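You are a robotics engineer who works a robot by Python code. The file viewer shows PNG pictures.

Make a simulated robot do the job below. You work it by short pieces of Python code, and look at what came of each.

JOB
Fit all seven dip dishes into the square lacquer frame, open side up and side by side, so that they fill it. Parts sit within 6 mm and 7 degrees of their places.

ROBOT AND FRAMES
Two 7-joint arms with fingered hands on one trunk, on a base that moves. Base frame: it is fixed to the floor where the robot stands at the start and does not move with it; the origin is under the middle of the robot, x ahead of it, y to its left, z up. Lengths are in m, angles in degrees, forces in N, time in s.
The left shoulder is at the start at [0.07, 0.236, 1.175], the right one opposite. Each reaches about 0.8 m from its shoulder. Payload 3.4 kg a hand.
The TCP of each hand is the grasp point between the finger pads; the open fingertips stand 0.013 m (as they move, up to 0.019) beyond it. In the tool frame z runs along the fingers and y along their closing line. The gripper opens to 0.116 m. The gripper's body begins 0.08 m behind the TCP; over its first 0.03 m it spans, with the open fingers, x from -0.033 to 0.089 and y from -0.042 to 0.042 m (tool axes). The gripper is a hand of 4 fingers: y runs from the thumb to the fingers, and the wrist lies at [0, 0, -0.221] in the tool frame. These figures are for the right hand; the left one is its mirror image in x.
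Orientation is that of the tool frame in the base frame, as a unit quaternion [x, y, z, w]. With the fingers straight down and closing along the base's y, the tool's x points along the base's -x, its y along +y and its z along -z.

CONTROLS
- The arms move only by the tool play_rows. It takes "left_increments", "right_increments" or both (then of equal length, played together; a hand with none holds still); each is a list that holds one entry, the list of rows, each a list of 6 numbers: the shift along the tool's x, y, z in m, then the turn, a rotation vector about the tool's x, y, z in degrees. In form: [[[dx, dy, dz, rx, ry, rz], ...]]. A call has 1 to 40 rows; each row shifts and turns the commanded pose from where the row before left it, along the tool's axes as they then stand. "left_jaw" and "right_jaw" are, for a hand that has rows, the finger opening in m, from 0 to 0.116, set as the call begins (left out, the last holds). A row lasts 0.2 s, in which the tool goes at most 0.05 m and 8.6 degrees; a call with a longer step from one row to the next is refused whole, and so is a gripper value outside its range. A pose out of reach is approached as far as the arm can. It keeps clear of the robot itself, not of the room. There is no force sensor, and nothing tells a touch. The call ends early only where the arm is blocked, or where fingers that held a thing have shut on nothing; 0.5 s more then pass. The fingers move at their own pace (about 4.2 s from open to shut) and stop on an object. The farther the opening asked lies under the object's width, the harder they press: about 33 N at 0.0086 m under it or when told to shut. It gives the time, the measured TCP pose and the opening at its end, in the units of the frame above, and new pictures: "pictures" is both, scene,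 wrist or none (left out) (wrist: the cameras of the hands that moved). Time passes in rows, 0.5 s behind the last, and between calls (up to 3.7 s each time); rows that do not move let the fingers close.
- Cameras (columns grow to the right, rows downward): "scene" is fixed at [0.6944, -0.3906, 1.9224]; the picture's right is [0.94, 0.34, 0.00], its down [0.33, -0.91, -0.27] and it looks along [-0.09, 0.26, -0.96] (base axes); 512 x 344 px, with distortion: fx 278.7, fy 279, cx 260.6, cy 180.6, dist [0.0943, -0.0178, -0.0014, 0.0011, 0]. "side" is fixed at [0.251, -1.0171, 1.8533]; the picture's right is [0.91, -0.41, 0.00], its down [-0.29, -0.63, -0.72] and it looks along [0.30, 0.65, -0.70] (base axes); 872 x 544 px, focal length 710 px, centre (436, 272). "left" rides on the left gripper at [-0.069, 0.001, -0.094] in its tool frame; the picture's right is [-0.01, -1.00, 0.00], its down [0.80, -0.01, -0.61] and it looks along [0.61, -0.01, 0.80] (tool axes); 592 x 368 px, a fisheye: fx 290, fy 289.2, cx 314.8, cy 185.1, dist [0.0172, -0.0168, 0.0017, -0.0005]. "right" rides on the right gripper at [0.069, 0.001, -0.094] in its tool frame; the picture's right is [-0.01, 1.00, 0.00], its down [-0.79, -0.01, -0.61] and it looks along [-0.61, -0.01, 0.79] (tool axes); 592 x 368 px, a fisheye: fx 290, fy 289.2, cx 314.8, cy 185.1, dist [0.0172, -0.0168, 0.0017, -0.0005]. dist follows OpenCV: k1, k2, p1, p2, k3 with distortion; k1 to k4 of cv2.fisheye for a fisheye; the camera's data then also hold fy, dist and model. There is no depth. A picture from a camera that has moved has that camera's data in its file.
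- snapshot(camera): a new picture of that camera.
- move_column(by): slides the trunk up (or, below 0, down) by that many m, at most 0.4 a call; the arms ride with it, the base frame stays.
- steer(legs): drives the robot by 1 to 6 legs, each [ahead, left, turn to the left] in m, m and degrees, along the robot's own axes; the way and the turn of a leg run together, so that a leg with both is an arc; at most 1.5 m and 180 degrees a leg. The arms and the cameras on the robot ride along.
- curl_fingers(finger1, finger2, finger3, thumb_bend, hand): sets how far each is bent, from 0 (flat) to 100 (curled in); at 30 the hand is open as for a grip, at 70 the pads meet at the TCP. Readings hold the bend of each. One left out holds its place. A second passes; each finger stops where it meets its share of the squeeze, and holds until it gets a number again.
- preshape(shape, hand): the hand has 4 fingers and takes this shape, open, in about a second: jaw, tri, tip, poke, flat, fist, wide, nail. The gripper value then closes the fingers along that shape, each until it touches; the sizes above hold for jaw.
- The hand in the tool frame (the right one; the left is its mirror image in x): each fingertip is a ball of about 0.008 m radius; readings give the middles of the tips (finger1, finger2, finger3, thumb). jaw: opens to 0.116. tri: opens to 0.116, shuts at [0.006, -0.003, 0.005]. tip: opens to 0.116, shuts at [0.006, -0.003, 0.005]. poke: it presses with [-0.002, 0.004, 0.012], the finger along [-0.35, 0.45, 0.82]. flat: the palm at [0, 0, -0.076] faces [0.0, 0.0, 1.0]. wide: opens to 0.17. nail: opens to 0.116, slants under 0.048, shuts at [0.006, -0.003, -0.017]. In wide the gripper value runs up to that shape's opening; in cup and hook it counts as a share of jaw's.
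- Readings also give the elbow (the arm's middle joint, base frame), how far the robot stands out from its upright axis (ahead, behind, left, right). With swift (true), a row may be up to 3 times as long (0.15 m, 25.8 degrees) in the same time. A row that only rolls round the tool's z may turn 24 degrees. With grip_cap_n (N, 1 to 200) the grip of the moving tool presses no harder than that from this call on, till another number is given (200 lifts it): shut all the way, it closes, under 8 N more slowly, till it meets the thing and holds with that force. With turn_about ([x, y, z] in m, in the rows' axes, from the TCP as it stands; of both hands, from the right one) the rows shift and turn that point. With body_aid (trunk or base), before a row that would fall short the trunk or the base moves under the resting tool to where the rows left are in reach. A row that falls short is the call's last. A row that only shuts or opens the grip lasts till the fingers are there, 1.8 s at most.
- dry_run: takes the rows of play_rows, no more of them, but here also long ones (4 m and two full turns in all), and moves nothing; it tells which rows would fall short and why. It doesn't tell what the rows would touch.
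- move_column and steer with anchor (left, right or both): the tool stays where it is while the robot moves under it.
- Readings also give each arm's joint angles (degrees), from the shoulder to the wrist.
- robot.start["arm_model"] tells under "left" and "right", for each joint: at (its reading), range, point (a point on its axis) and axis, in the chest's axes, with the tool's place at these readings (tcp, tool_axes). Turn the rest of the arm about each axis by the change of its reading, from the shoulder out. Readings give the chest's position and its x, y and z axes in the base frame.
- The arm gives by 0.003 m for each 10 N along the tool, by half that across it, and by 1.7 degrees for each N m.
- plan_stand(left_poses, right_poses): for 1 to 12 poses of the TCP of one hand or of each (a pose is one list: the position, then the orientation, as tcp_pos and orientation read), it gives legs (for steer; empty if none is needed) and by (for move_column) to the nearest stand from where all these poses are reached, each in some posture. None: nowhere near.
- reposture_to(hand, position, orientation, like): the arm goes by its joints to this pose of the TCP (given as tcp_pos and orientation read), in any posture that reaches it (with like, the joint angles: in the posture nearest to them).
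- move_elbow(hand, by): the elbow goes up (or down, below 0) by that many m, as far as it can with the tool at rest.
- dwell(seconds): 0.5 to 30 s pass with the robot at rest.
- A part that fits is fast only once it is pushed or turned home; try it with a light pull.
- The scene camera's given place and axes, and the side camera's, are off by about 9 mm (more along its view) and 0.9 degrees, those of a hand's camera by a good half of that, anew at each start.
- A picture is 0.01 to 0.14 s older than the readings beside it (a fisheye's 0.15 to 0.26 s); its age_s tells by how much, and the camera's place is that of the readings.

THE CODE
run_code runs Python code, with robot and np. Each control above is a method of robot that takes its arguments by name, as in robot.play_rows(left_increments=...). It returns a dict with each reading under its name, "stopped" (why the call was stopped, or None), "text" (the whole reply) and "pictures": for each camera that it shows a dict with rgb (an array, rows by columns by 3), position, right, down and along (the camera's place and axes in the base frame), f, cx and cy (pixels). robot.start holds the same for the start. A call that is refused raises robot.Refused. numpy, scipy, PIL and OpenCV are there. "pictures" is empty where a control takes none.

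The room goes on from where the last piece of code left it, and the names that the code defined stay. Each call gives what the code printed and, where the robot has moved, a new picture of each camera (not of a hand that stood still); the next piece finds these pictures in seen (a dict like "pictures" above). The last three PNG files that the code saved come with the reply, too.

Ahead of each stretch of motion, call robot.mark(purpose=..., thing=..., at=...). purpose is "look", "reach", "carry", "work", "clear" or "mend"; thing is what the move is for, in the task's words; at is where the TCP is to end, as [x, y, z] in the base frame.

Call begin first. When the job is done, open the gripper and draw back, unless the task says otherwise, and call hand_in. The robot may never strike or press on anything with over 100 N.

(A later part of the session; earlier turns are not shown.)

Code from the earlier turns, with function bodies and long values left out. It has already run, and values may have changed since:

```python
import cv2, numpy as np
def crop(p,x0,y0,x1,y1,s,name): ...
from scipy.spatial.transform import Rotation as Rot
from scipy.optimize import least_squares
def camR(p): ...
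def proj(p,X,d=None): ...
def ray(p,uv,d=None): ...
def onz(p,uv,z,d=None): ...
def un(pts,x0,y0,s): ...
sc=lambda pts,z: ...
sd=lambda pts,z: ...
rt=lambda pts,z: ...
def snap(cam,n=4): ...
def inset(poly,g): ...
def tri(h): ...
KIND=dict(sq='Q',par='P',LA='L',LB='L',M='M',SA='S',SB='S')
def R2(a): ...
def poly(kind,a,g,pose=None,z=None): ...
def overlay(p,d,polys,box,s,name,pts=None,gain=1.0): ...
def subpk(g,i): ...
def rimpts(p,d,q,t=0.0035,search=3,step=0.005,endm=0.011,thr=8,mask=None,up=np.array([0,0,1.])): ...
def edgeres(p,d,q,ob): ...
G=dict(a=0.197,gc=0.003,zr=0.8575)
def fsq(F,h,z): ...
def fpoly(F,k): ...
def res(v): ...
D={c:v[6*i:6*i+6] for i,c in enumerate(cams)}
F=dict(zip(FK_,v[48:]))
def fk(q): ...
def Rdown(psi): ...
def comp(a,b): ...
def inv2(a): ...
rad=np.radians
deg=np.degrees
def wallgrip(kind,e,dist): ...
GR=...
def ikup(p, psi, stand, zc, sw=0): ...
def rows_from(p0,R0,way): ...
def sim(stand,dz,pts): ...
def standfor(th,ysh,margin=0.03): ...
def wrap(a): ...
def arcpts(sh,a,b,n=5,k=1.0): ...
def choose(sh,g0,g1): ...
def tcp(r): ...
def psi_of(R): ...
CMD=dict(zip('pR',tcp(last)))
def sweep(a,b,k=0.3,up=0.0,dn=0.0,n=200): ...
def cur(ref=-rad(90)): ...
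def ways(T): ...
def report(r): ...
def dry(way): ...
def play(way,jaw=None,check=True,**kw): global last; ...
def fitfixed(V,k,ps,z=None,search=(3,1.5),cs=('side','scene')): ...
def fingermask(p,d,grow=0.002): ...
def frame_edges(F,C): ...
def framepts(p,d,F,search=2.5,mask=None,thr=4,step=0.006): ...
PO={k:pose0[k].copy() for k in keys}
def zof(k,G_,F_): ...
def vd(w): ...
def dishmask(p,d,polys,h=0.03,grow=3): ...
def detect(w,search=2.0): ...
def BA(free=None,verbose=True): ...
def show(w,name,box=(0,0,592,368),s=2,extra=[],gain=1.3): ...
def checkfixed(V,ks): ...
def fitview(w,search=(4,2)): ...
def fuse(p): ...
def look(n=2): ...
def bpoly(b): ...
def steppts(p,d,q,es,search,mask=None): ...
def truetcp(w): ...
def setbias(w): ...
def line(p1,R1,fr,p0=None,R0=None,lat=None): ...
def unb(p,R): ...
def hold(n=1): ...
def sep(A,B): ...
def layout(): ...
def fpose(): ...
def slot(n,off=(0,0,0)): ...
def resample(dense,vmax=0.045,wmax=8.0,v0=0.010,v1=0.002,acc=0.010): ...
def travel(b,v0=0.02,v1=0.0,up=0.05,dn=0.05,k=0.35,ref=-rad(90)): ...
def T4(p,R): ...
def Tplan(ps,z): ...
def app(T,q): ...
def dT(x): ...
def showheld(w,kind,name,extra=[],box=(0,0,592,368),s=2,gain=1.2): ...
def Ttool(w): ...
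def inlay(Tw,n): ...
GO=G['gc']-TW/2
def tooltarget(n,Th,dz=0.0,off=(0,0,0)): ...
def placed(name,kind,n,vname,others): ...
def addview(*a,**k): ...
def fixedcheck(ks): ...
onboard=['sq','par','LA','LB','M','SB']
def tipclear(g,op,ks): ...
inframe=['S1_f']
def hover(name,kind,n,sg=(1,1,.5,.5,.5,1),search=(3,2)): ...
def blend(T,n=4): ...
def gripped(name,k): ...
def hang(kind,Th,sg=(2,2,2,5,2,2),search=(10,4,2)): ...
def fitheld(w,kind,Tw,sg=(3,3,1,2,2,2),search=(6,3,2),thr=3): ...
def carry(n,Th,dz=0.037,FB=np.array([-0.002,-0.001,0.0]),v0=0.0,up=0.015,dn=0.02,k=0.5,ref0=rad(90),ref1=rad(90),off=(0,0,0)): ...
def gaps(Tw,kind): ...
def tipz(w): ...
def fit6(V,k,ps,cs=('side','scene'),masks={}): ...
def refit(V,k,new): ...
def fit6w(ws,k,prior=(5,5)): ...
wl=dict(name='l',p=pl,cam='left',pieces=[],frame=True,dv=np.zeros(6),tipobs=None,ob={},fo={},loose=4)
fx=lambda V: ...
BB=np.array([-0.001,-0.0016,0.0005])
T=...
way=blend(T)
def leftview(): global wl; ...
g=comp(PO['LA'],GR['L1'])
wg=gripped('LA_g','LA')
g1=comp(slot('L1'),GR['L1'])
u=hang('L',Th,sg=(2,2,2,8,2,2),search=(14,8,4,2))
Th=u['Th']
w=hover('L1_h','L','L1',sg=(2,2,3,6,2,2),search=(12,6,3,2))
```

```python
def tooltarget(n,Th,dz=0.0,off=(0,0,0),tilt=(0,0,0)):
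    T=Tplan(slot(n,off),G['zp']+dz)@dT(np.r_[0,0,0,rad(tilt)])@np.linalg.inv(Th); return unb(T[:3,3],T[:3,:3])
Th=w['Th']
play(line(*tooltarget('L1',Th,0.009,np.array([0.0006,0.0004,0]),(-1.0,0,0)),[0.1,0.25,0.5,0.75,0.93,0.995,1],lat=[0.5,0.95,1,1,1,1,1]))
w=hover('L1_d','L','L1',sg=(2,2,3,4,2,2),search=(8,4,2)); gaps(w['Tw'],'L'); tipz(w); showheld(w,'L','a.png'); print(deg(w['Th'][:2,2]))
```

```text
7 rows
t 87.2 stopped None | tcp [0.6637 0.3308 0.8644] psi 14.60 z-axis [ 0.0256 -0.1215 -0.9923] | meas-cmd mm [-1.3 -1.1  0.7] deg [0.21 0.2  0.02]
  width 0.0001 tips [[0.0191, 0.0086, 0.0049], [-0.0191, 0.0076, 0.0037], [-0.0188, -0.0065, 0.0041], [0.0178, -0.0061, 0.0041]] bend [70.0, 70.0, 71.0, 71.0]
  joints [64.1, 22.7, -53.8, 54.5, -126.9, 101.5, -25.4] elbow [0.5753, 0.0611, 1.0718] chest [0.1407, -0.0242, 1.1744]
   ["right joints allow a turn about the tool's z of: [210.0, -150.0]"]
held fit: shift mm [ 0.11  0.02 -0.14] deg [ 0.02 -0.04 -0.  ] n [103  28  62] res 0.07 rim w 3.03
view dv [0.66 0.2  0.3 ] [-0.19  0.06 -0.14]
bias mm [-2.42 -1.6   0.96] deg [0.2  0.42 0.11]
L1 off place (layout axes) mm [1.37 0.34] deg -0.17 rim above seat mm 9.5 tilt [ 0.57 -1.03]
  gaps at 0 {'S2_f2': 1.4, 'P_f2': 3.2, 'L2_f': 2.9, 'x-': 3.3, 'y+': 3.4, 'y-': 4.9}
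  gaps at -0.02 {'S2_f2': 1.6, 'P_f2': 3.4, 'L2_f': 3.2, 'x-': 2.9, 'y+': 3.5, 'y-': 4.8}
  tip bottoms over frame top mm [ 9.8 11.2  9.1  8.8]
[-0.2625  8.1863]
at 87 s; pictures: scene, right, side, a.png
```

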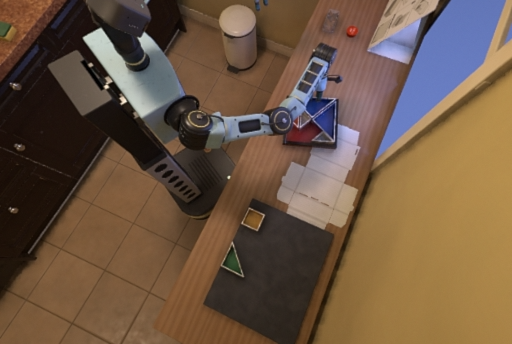

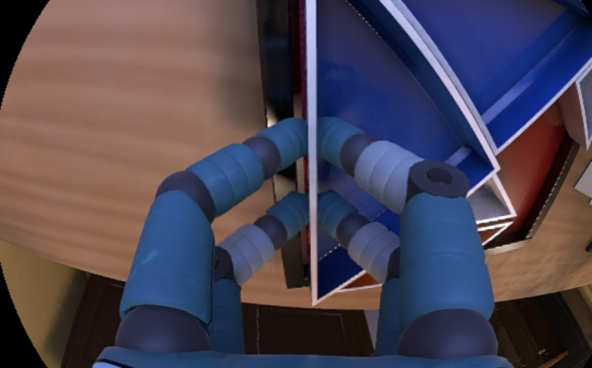

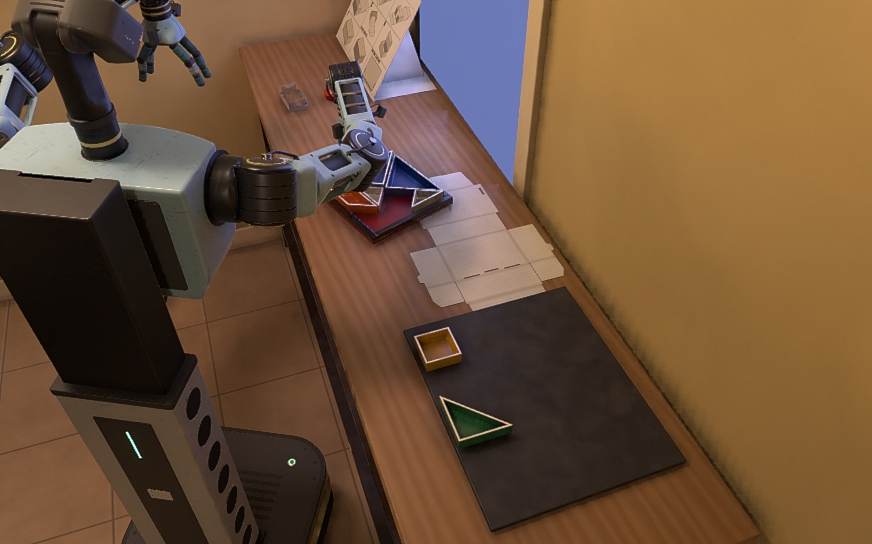

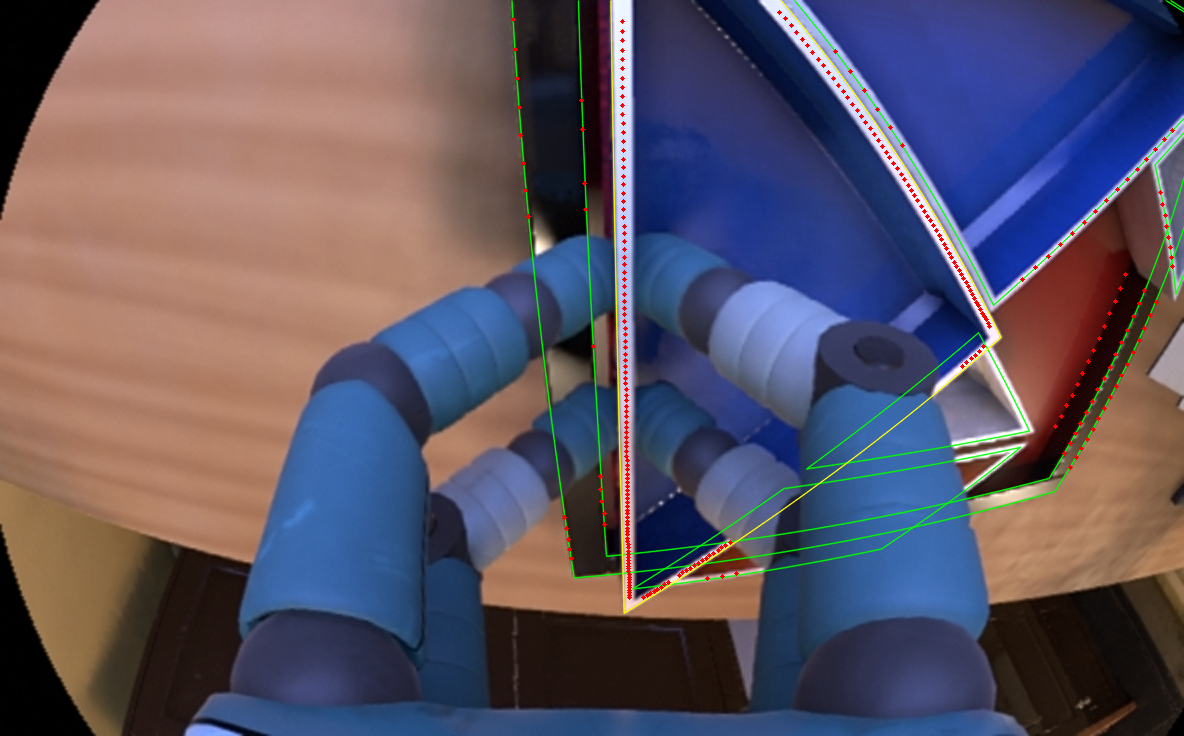

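```python
dl=R2(fpose()[2])@np.array([-0.0009,0.0002])
play(line(CMD['p']+[dl[0],dl[1],-0.0082],CMD['R'],[0.35,0.7,0.92,1],lat=[0.7,1,1,1]))
robot.mark(purpose='clear',thing='second large triangular dip dish',at=[float(CMD['p'][0]),float(CMD['p'][1]),0.885])
play(hold(1),jaw=0.016,check=False)
w=placed('L1_f','L','L1','L1_r',inframe); gaps(Tplan(PO['L1_f'],G['zp']),'L'); inframe.append('L1_f'); tipz(w); show(w,'a.png'); fit6w([w],'L1_f')
```

```text
4 rows
t 88.1 stopped None | tcp [0.6625 0.3316 0.8572] psi 14.48 z-axis [ 0.0233 -0.1198 -0.9925] | meas-cmd mm [-2.5 -1.2  1.7] deg [ 0.31  0.32 -0.1 ]
  width 0.0001 tips [[0.0194, 0.0074, 0.0045], [-0.0191, 0.0076, 0.0037], [-0.0188, -0.0065, 0.0041], [0.0178, -0.0061, 0.0041]] bend [70.0, 70.0, 71.0, 71.0]
  joints [63.7, 22.3, -54.1, 53.5, -127.1, 100.3, -25.7] elbow [0.5759, 0.0587, 1.0739] chest [0.1407, -0.0244, 1.1745]
   ["right joints allow a turn about the tool's z of: [210.0, -150.0]"]
1 rows
t 89.5 stopped None | tcp [0.663  0.3332 0.8569] psi 14.48 z-axis [ 0.0233 -0.1198 -0.9925] | meas-cmd mm [-2.   0.4  1.4] deg [ 0.31  0.32 -0.1 ]
  width 0.0165 tips [[0.0192, 0.0081, 0.0019], [-0.0188, 0.008, 0.0019], [-0.0193, -0.015, 0.0043], [0.0184, -0.014, 0.0027]] bend [71.0, 71.0, 66.0, 64.0]
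  joints [63.8, 22.1, -54.2, 53.1, -127.1, 100.1, -25.9] elbow [0.575, 0.0622, 1.0751] chest [0.14, -0.0225, 1.1741]
   ["right joints allow a turn about the tool's z of: [210.0, -150.0]"]
held fit: shift mm [-0.7  -0.83 -0.15] deg [ 0.08 -0.02 -1.14] n [103  27  62] res 0.06 rim w 3.07
held fit: shift mm [ 0.52  1.74 -0.35] deg [-0.09 -0.11 -1.18] n [91 26 63] res 0.06 rim w 3.08
{'a': 0.1997, 'gc': 0.0027, 'zr': 0.8592, 'zp': 0.859, 'x': 0.6874, 'y': 0.2369, 'yaw': 0.2532, 'hi': 0.1011, 'ho': 0.1137, 'zt': 0.8433, 'zf': 0.8318, 'zb': 0.8235} yaw 14.51 sd mm [0.32 0.04 0.54 0.54 0.21 0.21 1.04 0.1  0.11 0.55 0.55 0.66]
mount [ 2.67  0.1  -3.45] [ 0.37 -0.27  0.02] sd [0.17 0.29 0.47]
  LA_h [-1.42  0.98 -1.31] [-0.2   0.33 -0.01] rim 95 0.09 frame 0 
  LA_g [ 0.58 -0.57  0.44] [-0.07  0.08  0.07] rim 30 0.08 frame 0 
  L1_h [-0.72 -0.6   0.38] [-0.03  0.   -0.07] rim 55 0.07 frame 53 0.08
  L1_d [0.22 0.09 0.18] [-0.2   0.07 -0.16] rim 32 0.07 frame 68 0.18
  L1_r [2.06 0.52 0.57] [-0.01 -0.14 -0.18] rim 84 0.06 frame 74 0.35
bias mm [-2.62 -1.28  1.41] deg [0.53 0.37 0.03]
L1 off place (layout axes) mm [ 1.32 -0.26] deg -1.09 rim above seat mm 0.0 tilt [ 0. -0.]
  gaps at 0 {'S2_f2': 0.3, 'P_f2': 3.3, 'L2_f': 1.8, 'x-': 1.8, 'y+': 3.4, 'y-': 5.0}
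  gaps at -0.02 {'S2_f2': 0.3, 'P_f2': 3.3, 'L2_f': 1.8, 'x-': 1.8, 'y+': 3.4, 'y-': 5.0}
  tip bottoms over frame top mm [5.  5.3 0.2 1.6]
L1_f [70] res 0.04
L1 off place (layout axes) mm [ 1.34 -0.27] deg -1.09 rim above seat mm -0.0 tilt [0.01 0.1 ]
at 89 s; pictures: scene, right, side, a.png
```

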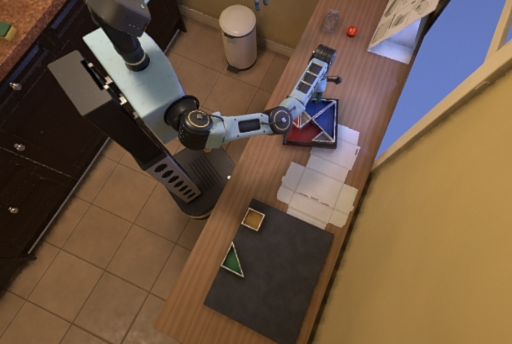

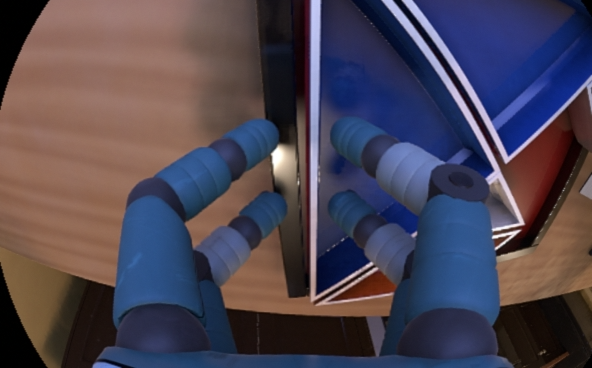

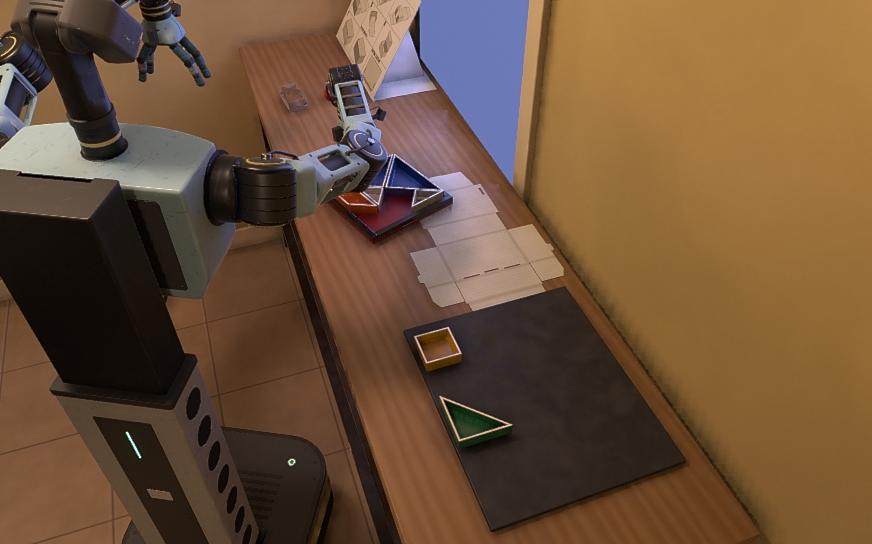

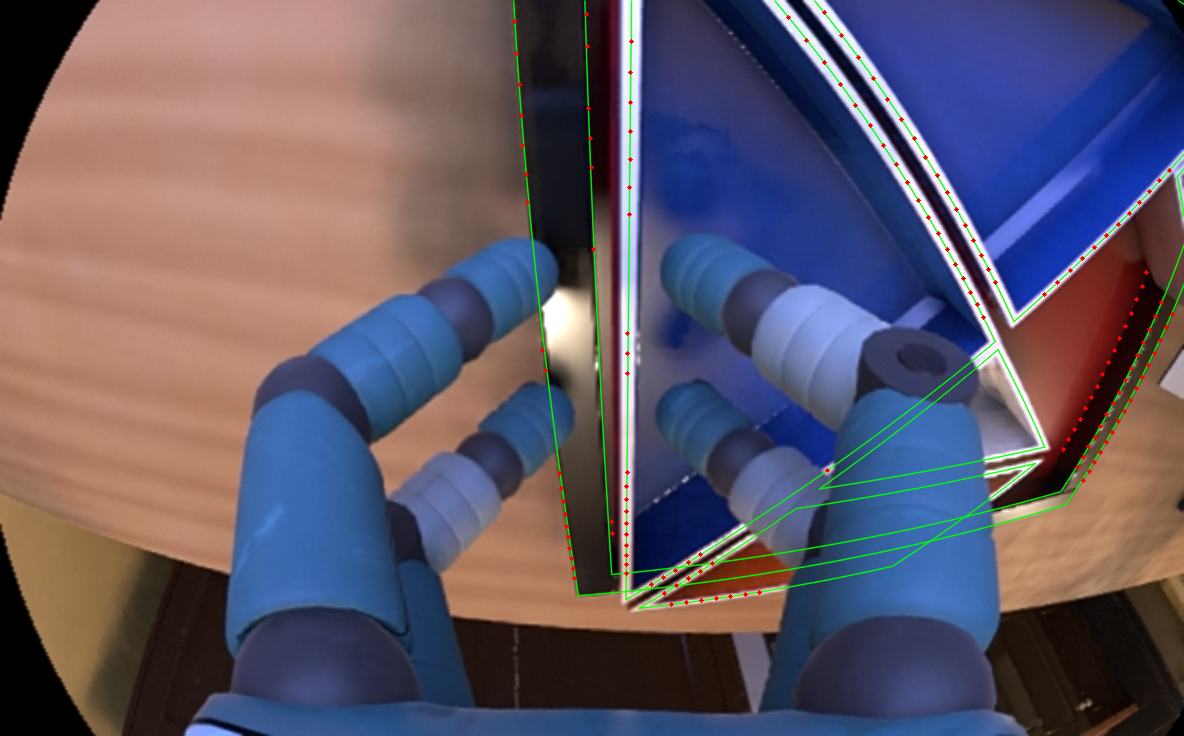

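```python
GR['Q']=wallgrip('Q',0,None); g=comp(PO['sq'],GR['Q']); g1=comp(slot('Q'),GR['Q']); print(g,g1); tipclear(g,0.016,onboard)
tgt=np.r_[g[:2],0.884,g[2]]; tgt[:3]-=BB
p_up=CMD['p']+[0,0.001,0.03]; up_=line(p_up,CMD['R'],[0.3,0.75,0.97,1]); sv=dict(CMD); CMD['p']=p_up
T=travel(tgt,v0=0,up=0.03,dn=0.03,k=0.5,ref=0); way=blend(T); CMD.update(sv)
a=tgt+[0,0,0.02,0]; b_=np.r_[g1[:2],0.9,g1[2]]
tx=dry(up_[-1:]+way+ways([tgt-[0,0,0.03,0],a]+list(sweep(a,b_,0.5,n=8)[1:])+[b_-[0,0,0.046,0]])); print(tx); assert 'every row' in tx
play(up_)
def survey(name,tag):
    """fit each dish in the frame anew from this hand picture"""
    w=dict(name=name,p=look(),cam='right',pieces=list(inframe),frame=True,dv=np.zeros(6),tipobs=None,ob={},fo={},loose=1.6)
    fitview(w,(4,2)); return w
ws=survey('L1_up','2'); show(ws,'b.png')
robot.mark(purpose='reach',thing='square dip dish',at=[float(g[0]),float(g[1]),0.855])
play(way,jaw=0.016)
w=addview('Q_h0',look(),'right',list(onboard),False); fitview(w); detect(w,2); BA(verbose=False); setbias(w); print(w['dv'])
V=fixedcheck(onboard+inframe); show(w,'a.png')
```

```text
[ 0.5998 -0.2807 -0.0824] [ 0.6836  0.1605 -0.5322]
  tip clearance sq [6.5 4.6 6.5 4.6]
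every row is in reach
4 rows
t 90.9 stopped None | tcp [0.6625 0.3318 0.8857] psi 14.70 z-axis [ 0.0221 -0.1239 -0.992 ] | meas-cmd mm [-2.5 -2.   0.2] deg [0.06 0.42 0.12]
  width 0.0159 tips [[0.0192, 0.0158, 0.0049], [-0.0188, 0.0157, 0.0052], [-0.0196, -0.0156, 0.0049], [0.0176, -0.0162, 0.0049]] bend [65.0, 65.0, 64.0, 64.0]
  joints [66.3, 22.8, -53.8, 54.9, -126.0, 103.8, -25.3] elbow [0.5803, 0.0605, 1.0875] chest [0.1405, -0.0248, 1.1748]
   ["right joints allow a turn about the tool's z of: [210.0, -150.0]"]
20 rows
t 96.7 stopped None | tcp [ 0.5987 -0.2797  0.8828] psi -4.47 z-axis [-0.002   0.0001 -1.    ] | meas-cmd mm [-2.1 -0.6 -0.7] deg [0.   0.11 0.25]
  width 0.0158 tips [[0.0192, 0.0158, 0.0049], [-0.0188, 0.0157, 0.0052], [-0.0196, -0.0156, 0.0049], [0.0176, -0.0162, 0.0049]] bend [65.0, 65.0, 64.0, 64.0]
  joints [-57.6, 7.5, 81.6, 129.8, -117.6, 107.2, -73.0] elbow [0.3051, -0.3175, 1.0275] chest [0.1389, -0.0265, 1.1744]
   ["right joints allow a turn about the tool's z of: [250.0, -100.0]"]
bias mm [-1.62 -1.91 -0.05] deg [-0.27  0.03  0.04]
[ 0.0015 -0.0002 -0.0002  0.0005  0.0044  0.006 ]
   sq [ 0.1 -0. ] -0.39 0.08 30
   M [0.1 0. ] -0.03 0.04 96
   S1_f [1.7 0.4] 0.81 0.11 58
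   S2_f2 [ 0.2 -1.6] -0.21 0.12 49
   P_f2 [-0.4 -1.2] 0.37 0.11 92
   L2_f [ 0.2 -2.1] 0.1 0.1 152
   L1_f [-0.3  0.8] 1.17 0.21 139
at 97 s; pictures: scene, right, side, b.png, a.png
```

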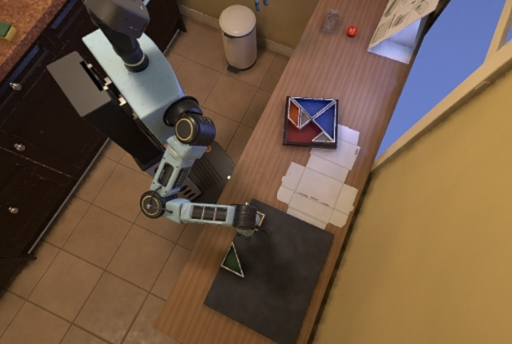

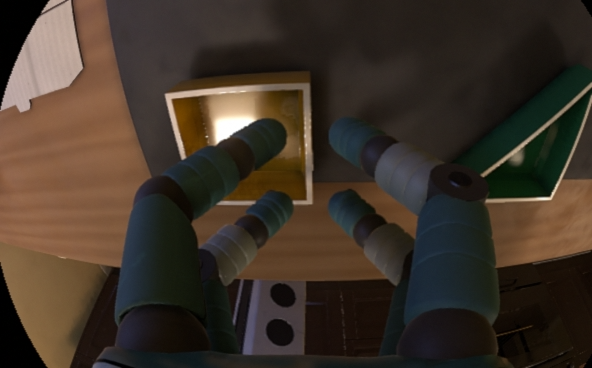

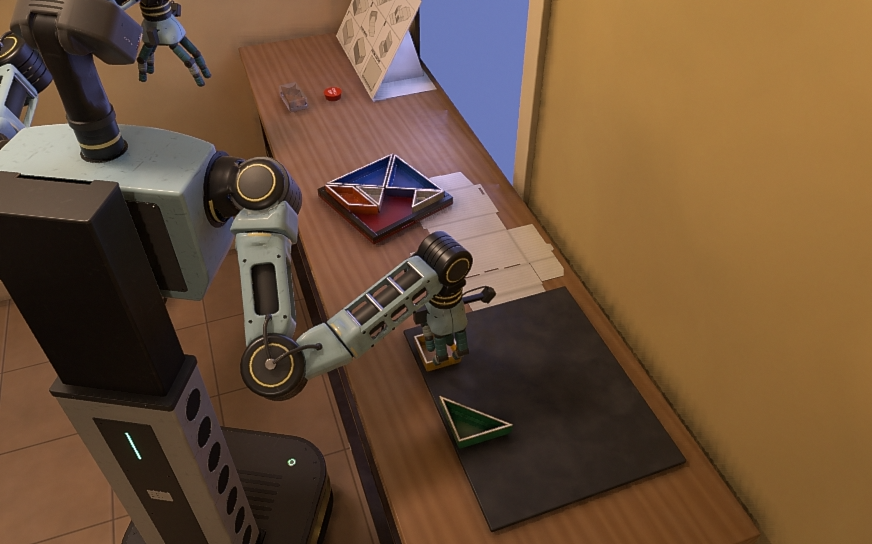

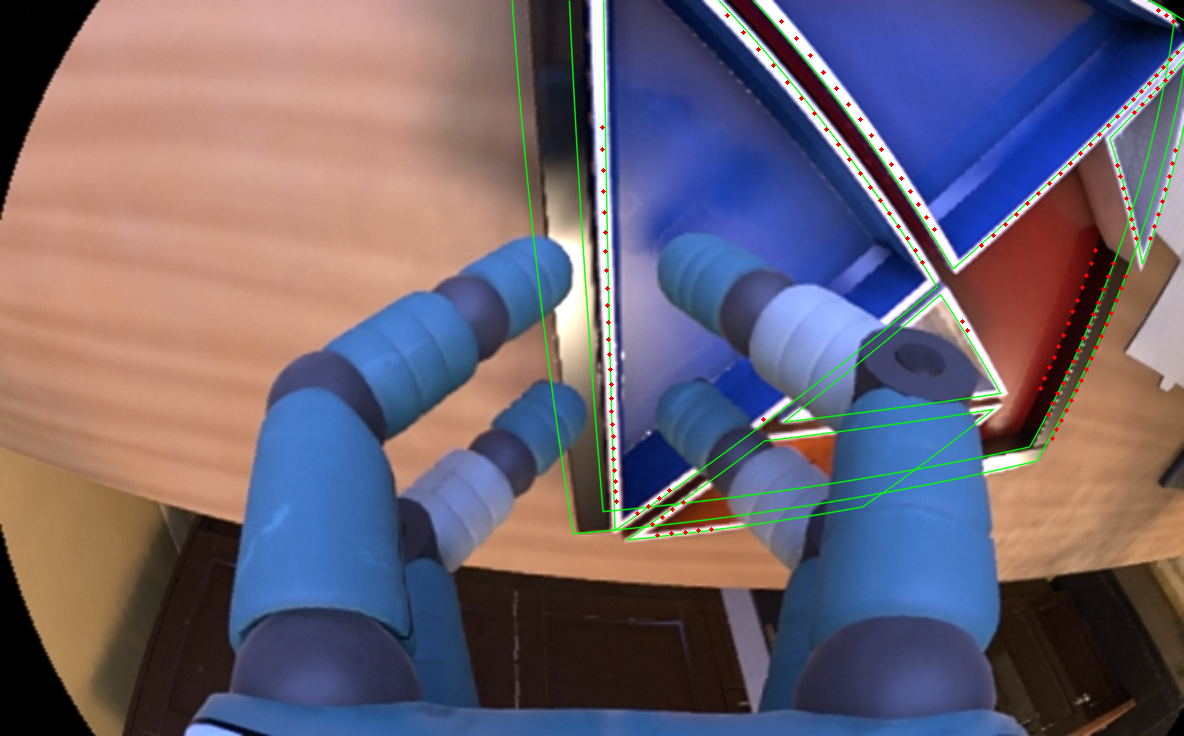

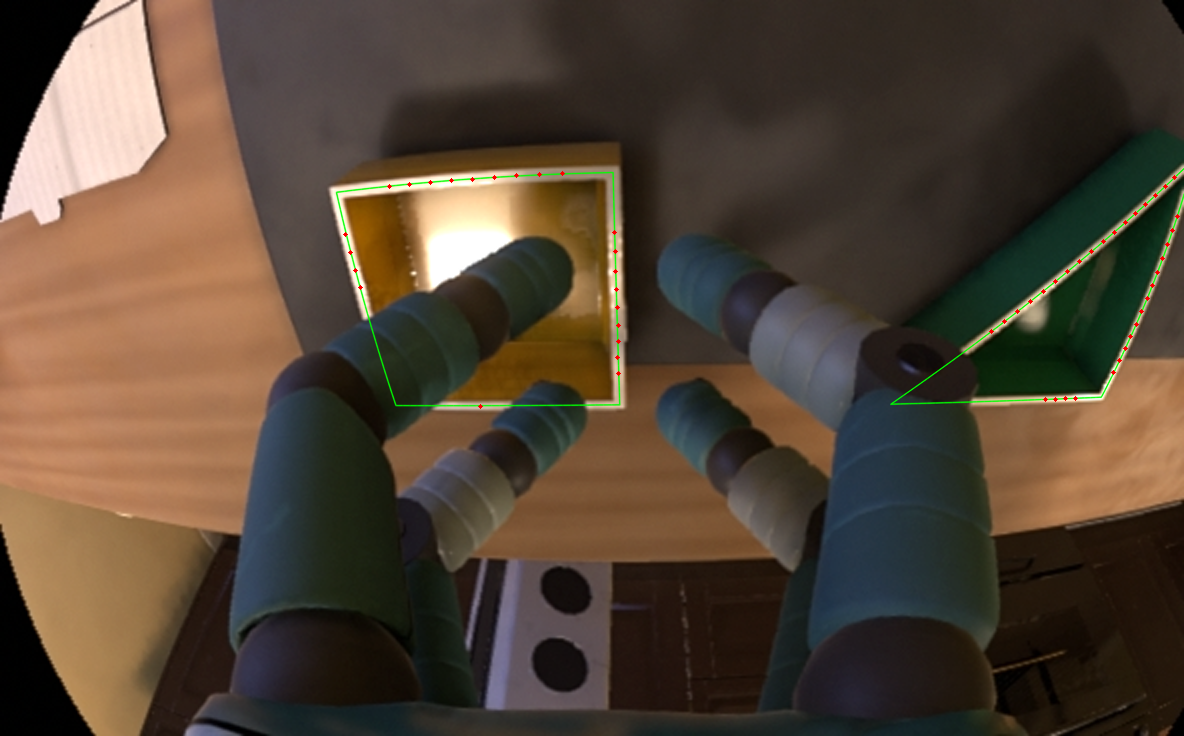

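```python
def local(views,searches=(3,2,1.5),verbose=True):
    hv=[u for u in views if u['cam'] in('right','left')]; ks=list(inframe); o=3+3*len(ks)
    for sr in searches:
        for u in views:
            detect(u,sr*(1.5 if u['cam']=='right' else 0.6))
            if u['cam']=='right': u['ob']={k:[q for q in ob if 0.0022<q[4]<0.0045] for k,ob in u['ob'].items()}
            else:   # drop rims that merge with a neighbour's in the coarse pictures
                for k in u['ob']:
                    q=poly(KIND[k],G['a'],G['gc'],PO[k]); oth=[(poly(KIND[m],G['a'],G['gc'],PO[m])*1000).astype(np.float32) for m in ks if m!=k]
                    u['ob'][k]=[b for b in u['ob'][k] if min(abs(cv2.pointPolygonTest(z,tuple((q[b[0]]*(1-b[1])+q[(b[0]+1)%len(q)]*b[1])*1000),True)) for z in oth)>(12 if u['cam']=='scene' else 6)]
        x0=np.r_[F['x'],F['y'],F['yaw'],np.concatenate([PO[k] for k in ks]+[u['dv'] for u in hv])]
        def f(x):
            F_=dict(F,x=x[0],y=x[1],yaw=x[2]); r=[(x[:o]-x0[:o])/np.tile([0.004,0.004,0.04],o//3)]
            for u in views:
                d=D[u['cam']].copy()
                if u['cam'] in('right','left'):
                    j=[id(h) for h in hv].index(id(u)); dv=x[o+6*j:o+6*j+6]; d=d+dv; r.append(dv/(np.r_[[0.0004]*3,[rad(0.1)]*3]*u['loose']))
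                for k,ob in u['ob'].items(): i=3+3*ks.index(k); r.append(edgeres(u['p'],d,poly(KIND[k],G['a'],G['gc'],x[i:i+3],G['zp']),ob)/0.4)
                for k,ob in u['fo'].items(): r.append(edgeres(u['p'],d,fpoly(F_,k),ob)/0.8)
            return np.concatenate(r)
        s=least_squares(f,x0,loss='soft_l1',x_scale=0.001,max_nfev=15); x=s.x
        F.update(x=x[0],y=x[1],yaw=x[2])
        for i,k in enumerate(ks): PO[k]=x[3+3*i:6+3*i]
        for j,u in enumerate(hv): u['dv']=x[o+6*j:o+6*j+6]
    if verbose:
        print('frame',x[:2],'%.2f'%deg(x[2]),'res %.2f'%np.median(np.abs(s.fun)))
        for u in hv: print(' dv',u['name'],np.round(u['dv'][:3]*1000,2),np.round(deg(u['dv'][3:]),2))
        for k in ks: inlay(Tplan(PO[k],G['zp']),k.split('_')[0])
def mk(name,p,cam,pieces,frame=True,loose=1.6): return dict(name=name,p=p,cam=cam,pieces=list(pieces),frame=frame,dv=np.zeros(6),tipobs=None,ob={},fo={},loose=loose)
Fold=dict(F); POold={k:x.copy() for k,x in PO.items()}; print(Fold['x'],Fold['y'],deg(Fold['yaw']))
LV=[mk('side',V['side'],'side',inframe),mk('scene',V['scene'],'scene',inframe)]
local(LV,(4,3,2)); ws['dv']=np.zeros(6); fitview(ws,(5,3)); LV+=[ws,leftview()]; local(LV,(3,2,1.5))
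show(ws,'a.png'); show(LV[0],'b.png',(310,145,465,250),7,gain=1.0)
```

```text
0.687468149847418 0.23693263710434928 14.478635352597246
frame [0.6877 0.2361] 14.79 res 0.20
S1 off place (layout axes) mm [-0.25  0.98] deg 0.14 rim above seat mm 0.0 tilt [0. 0.]
S2 off place (layout axes) mm [-0.28  0.13] deg -0.07 rim above seat mm 0.0 tilt [ 0. -0.]
P off place (layout axes) mm [ 0.18 -2.55] deg 0.38 rim above seat mm 0.0 tilt [ 0. -0.]
L2 off place (layout axes) mm [3.04 0.52] deg -0.32 rim above seat mm 0.0 tilt [0. 0.]
L1 off place (layout axes) mm [-0.4  -0.13] deg -0.25 rim above seat mm 0.0 tilt [ 0. -0.]
frame [0.6879 0.2353] 14.56 res 0.21
 dv L1_up [ 1.98  1.8  -0.7 ] [ 0.25 -0.47 -0.23]
 dv l [1.37 5.29 0.45] [ 0.47 -0.13 -0.23]
S1 off place (layout axes) mm [-2.13  2.54] deg 2.10 rim above seat mm 0.0 tilt [0. 0.]
S2 off place (layout axes) mm [-0.16 -0.3 ] deg -0.06 rim above seat mm 0.0 tilt [ 0. -0.]
P off place (layout axes) mm [-0.14 -2.44] deg 0.20 rim above seat mm 0.0 tilt [ 0. -0.]
L2 off place (layout axes) mm [2.15 0.36] deg -0.08 rim above seat mm 0.0 tilt [0. 0.]
L1 off place (layout axes) mm [-1.56  0.15] deg -0.03 rim above seat mm 0.0 tilt [ 0. -0.]
at 97 s; pictures: a.png, b.png
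```

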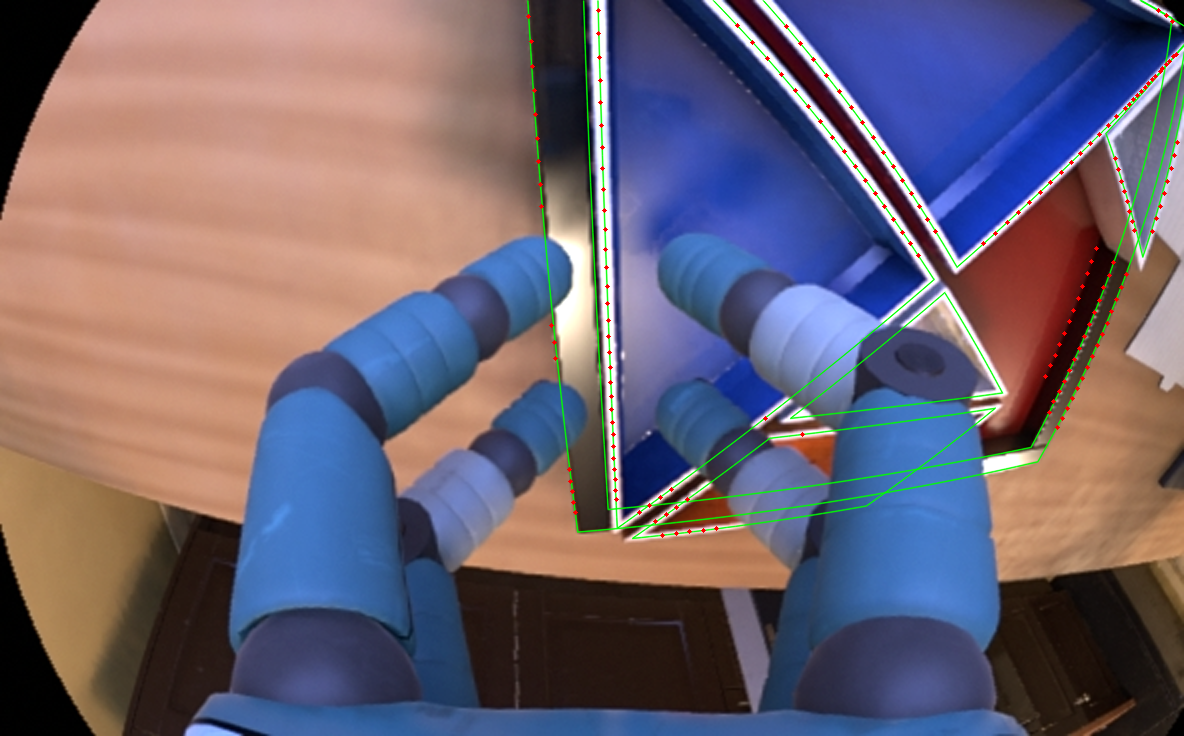

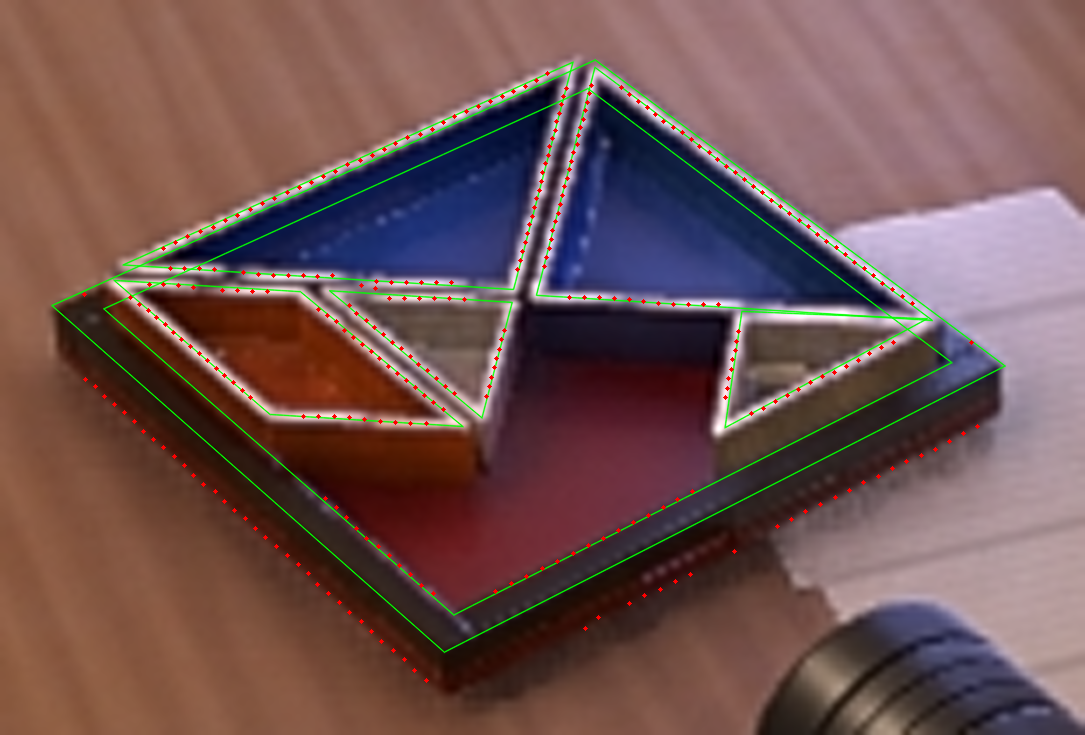

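```python
_detect=detect
def detect(w,search=2.0):
    _detect(w,search)
    if 'S1_f' in w['ob']: w['ob']['S1_f']=[o for o in w['ob']['S1_f'] if o[0]!=1]
    if 'L2_f' in w['ob']: w['ob']['L2_f']=[o for o in w['ob']['L2_f'] if not(o[0]==2 and o[1]>0.5)]
PO['S1_f']=slot('S1',np.array([0,0,0.005])); local(LV,(2,1.5))
g=comp(PO['sq'],GR['Q'])
play(line(*unb([g[0],g[1],G['zr']-0.004],Rdown(g[2])),[0.25,0.6,0.88,1],lat=[0.9,1,1,1]))
play(hold(1),jaw=0.0,grip_cap_n=40,check=False)
onboard.remove('sq'); wg=gripped('Q_g','sq'); Th=wg['Th']; showheld(wg,'Q','a.png')
```

```text
frame [0.6879 0.2354] 14.61 res 0.21
 dv L1_up [ 1.7   1.04 -0.59] [ 0.01 -0.39 -0.29]
 dv l [1.18 5.74 0.51] [ 0.47 -0.11 -0.29]
S1 off place (layout axes) mm [-0.86  0.97] deg 0.45 rim above seat mm 0.0 tilt [0. 0.]
S2 off place (layout axes) mm [-0.11 -0.27] deg -0.11 rim above seat mm 0.0 tilt [ 0. -0.]
P off place (layout axes) mm [-0.13 -2.43] deg 0.24 rim above seat mm 0.0 tilt [ 0. -0.]
L2 off place (layout axes) mm [1.89 0.54] deg -0.16 rim above seat mm 0.0 tilt [0. 0.]
L1 off place (layout axes) mm [-1.58  0.18] deg 0.00 rim above seat mm 0.0 tilt [ 0. -0.]
4 rows
t 97.8 stopped None | tcp [ 0.5997 -0.2805  0.8574] psi -4.47 z-axis [-0.004   0.0002 -1.    ] | meas-cmd mm [-1.6 -1.9  2.2] deg [-0.26  0.25  0.25]
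  width 0.0158 tips [[0.0192, 0.0158, 0.0049], [-0.0188, 0.0157, 0.0052], [-0.0196, -0.0156, 0.0049], [0.0176, -0.0162, 0.0049]] bend [65.0, 65.0, 64.0, 64.0]
  joints [-57.1, 6.4, 76.9, 127.8, -121.2, 103.1, -74.1] elbow [0.3007, -0.3165, 1.0239] chest [0.1389, -0.0265, 1.1745]
   ["right joints allow a turn about the tool's z of: [250.0, -100.0]"]
1 rows
t 99.0 stopped None | tcp [ 0.5997 -0.2804  0.8573] psi -4.47 z-axis [-0.004   0.0002 -1.    ] | meas-cmd mm [-1.6 -1.8  2.1] deg [-0.26  0.25  0.25]
  width 0.0011 tips [[0.0184, 0.0068, 0.0036], [-0.0194, 0.0074, 0.0045], [-0.0188, -0.0072, 0.0041], [0.0183, -0.0068, 0.0026]] bend [70.0, 70.0, 71.0, 73.0]
  joints [-57.1, 6.4, 77.0, 127.8, -121.2, 103.1, -74.1] elbow [0.3032, -0.3184, 1.0213] chest [0.139, -0.0265, 1.1744]
   ["right joints allow a turn about the tool's z of: [250.0, -100.0]"]
bias mm [ 0.14 -0.35  0.72] deg [-0.44  0.09 -0.11]
held fit: shift mm [1.06 0.53 0.93] deg [-0.06  0.14 -0.28] n [39 27 16  8] res 0.07 rim w 3.07
[[ 1.      0.0023  0.0015 -0.0006]
 [ 0.0023 -1.      0.002  -0.0314]
 [ 0.0015 -0.002  -1.     -0.0043]
 [ 0.      0.      0.      1.    ]]
at 99 s; pictures: scene, right, side, a.png
```

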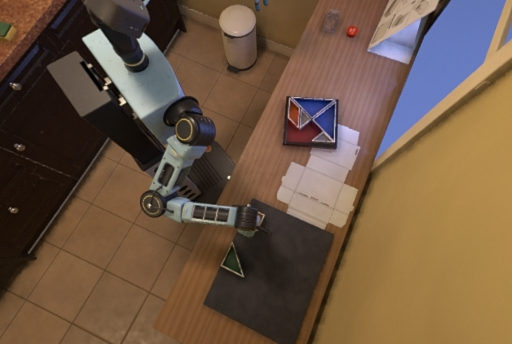

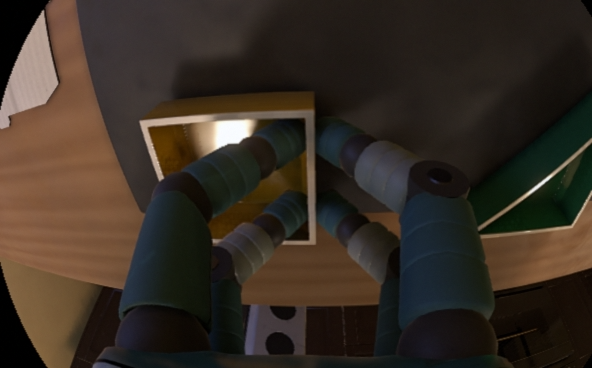

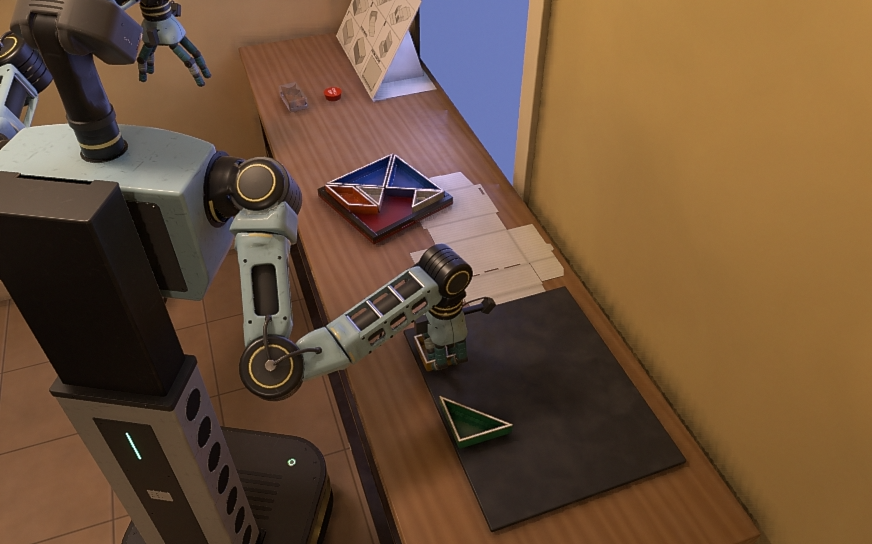

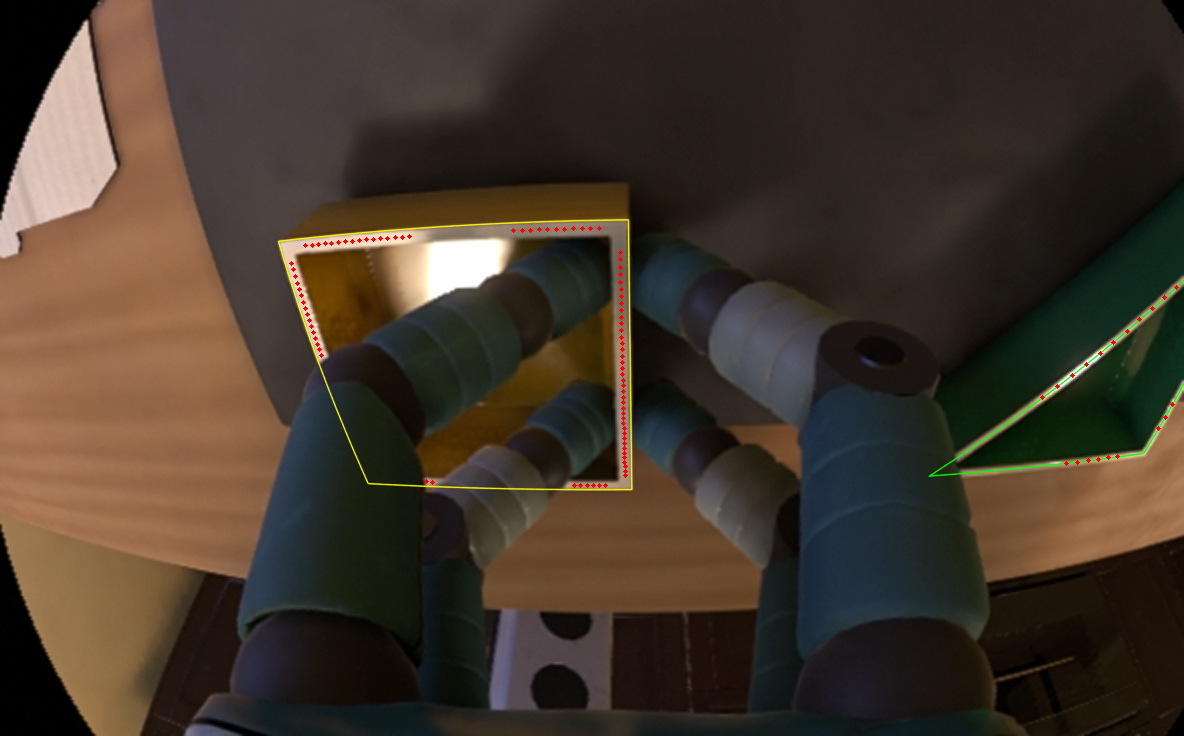

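```python
def droop(Th,gr,a):
    A=Tplan(gr,-0.008); return Th@A@dT(np.r_[0,0,0,rad(-a),0,0])@np.linalg.inv(A)
def hover(name,kind,n,sg=(1,1,.5,.5,.5,1),search=(3,2)):
    w=mk(name,look(),'right',inframe)
    Tw=fitheld(w,kind,Ttool(w)@Th,sg=sg,search=search); Tn=np.linalg.inv(Ttool(w))@Tw
    fitview(w,(4,2)); w['held']=app(Ttool(w)@Tn,poly(kind,G['a'],GO,z=0)); LV.append(w); local(LV,(1.5,1.5))
    w['Tw']=Ttool(w)@Tn; w['held']=app(w['Tw'],poly(kind,G['a'],GO,z=0)); w['Th']=Tn
    setbias(w); inlay(w['Tw'],n); gaps(w['Tw'],kind); print('  tilt in hand',deg(Tn[:2,2])); return w
Th=droop(wg['Th'],GR['Q'],4.5); g1=comp(slot('Q'),GR['Q'])
robot.mark(purpose='carry',thing='square dip dish',at=[float(g1[0]),float(g1[1]),0.855])
play(carry('Q',Th,dz=0.039,v0=0.025,up=0.035,dn=0.02,k=0.5,ref0=0,ref1=0,off=np.array([0.0006,-0.0006,0])))
w=hover('Q_h','Q','Q',sg=(2,2,3,6,2,2),search=(10,5,3,2)); showheld(w,'Q','a.png')
```

```text
[[  0.601  -0.279   0.865  -4.724]
 [  0.602  -0.278   0.883  -4.793]
 [  0.615  -0.256   0.894  -6.416]
 [  0.692  -0.02    0.908 -20.631]
 [  0.691   0.13    0.902 -28.682]
 [  0.689   0.149   0.899 -29.68 ]
 [  0.687   0.158   0.896 -30.162]
 [  0.687   0.16    0.894 -30.265]]
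17 rows
t 102.9 stopped None | tcp [0.6862 0.1586 0.8931] psi -30.05 z-axis [ 0.038   0.0643 -0.9972] | meas-cmd mm [-0.6 -1.1 -0.8] deg [-0.06  0.1   0.22]
  width 0.0012 tips [[0.0184, 0.0068, 0.0036], [-0.0194, 0.0074, 0.0045], [-0.0188, -0.0072, 0.0041], [0.0183, -0.0068, 0.0026]] bend [71.0, 71.0, 71.0, 73.0]
  joints [-45.3, 118.5, 24.1, 107.2, -79.2, 57.6, 28.8] elbow [0.6357, -0.1284, 1.2556] chest [0.14, -0.0251, 1.1752]
   ["right joints allow a turn about the tool's z of: [160.0, -200.0]"]
held fit: shift mm [-0.12 -0.59  2.25] deg [ 3.21 -0.45  0.02] n [32 39 15 10] res 0.06 rim w 3.10
frame [0.6874 0.2352] 14.72 res 0.23
 dv L1_up [ 1.39  1.04 -0.53] [ 0.04 -0.3  -0.27]
 dv l [1.48 4.87 0.02] [ 0.39 -0.16 -0.24]
 dv Q_h [ 0.17 -0.07  1.2 ] [-0.18  0.07 -0.09]
S1 off place (layout axes) mm [-0.36  0.85] deg 0.41 rim above seat mm 0.0 tilt [0. 0.]
S2 off place (layout axes) mm [-0.29  0.21] deg -0.21 rim above seat mm 0.0 tilt [ 0. -0.]
P off place (layout axes) mm [-0.48 -1.82] deg 0.02 rim above seat mm 0.0 tilt [ 0. -0.]
L2 off place (layout axes) mm [1.89 1.08] deg -0.17 rim above seat mm 0.0 tilt [0. 0.]
L1 off place (layout axes) mm [-1.72  0.84] deg -0.08 rim above seat mm 0.0 tilt [ 0. -0.]
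bias mm [-1.46 -0.42 -1.32] deg [0.01 0.16 0.37]
Q off place (layout axes) mm [ 0.33 -0.18] deg 0.26 rim above seat mm 39.9 tilt [-1.83 -2.56]
  gaps at 0 {'S1_f': 2.8, 'S2_f2': 2.4, 'P_f2': 6.3, 'L2_f': 2.2, 'L1_f': 4.9, 'x+': 2.7}
  gaps at -0.02 {'S1_f': 2.7, 'S2_f2': 2.5, 'P_f2': 6.4, 'L2_f': 1.1, 'L1_f': 3.8, 'x+': 3.4}
  tilt in hand [-0.3626 -1.1765]
at 103 s; pictures: scene, right, side, a.png
```

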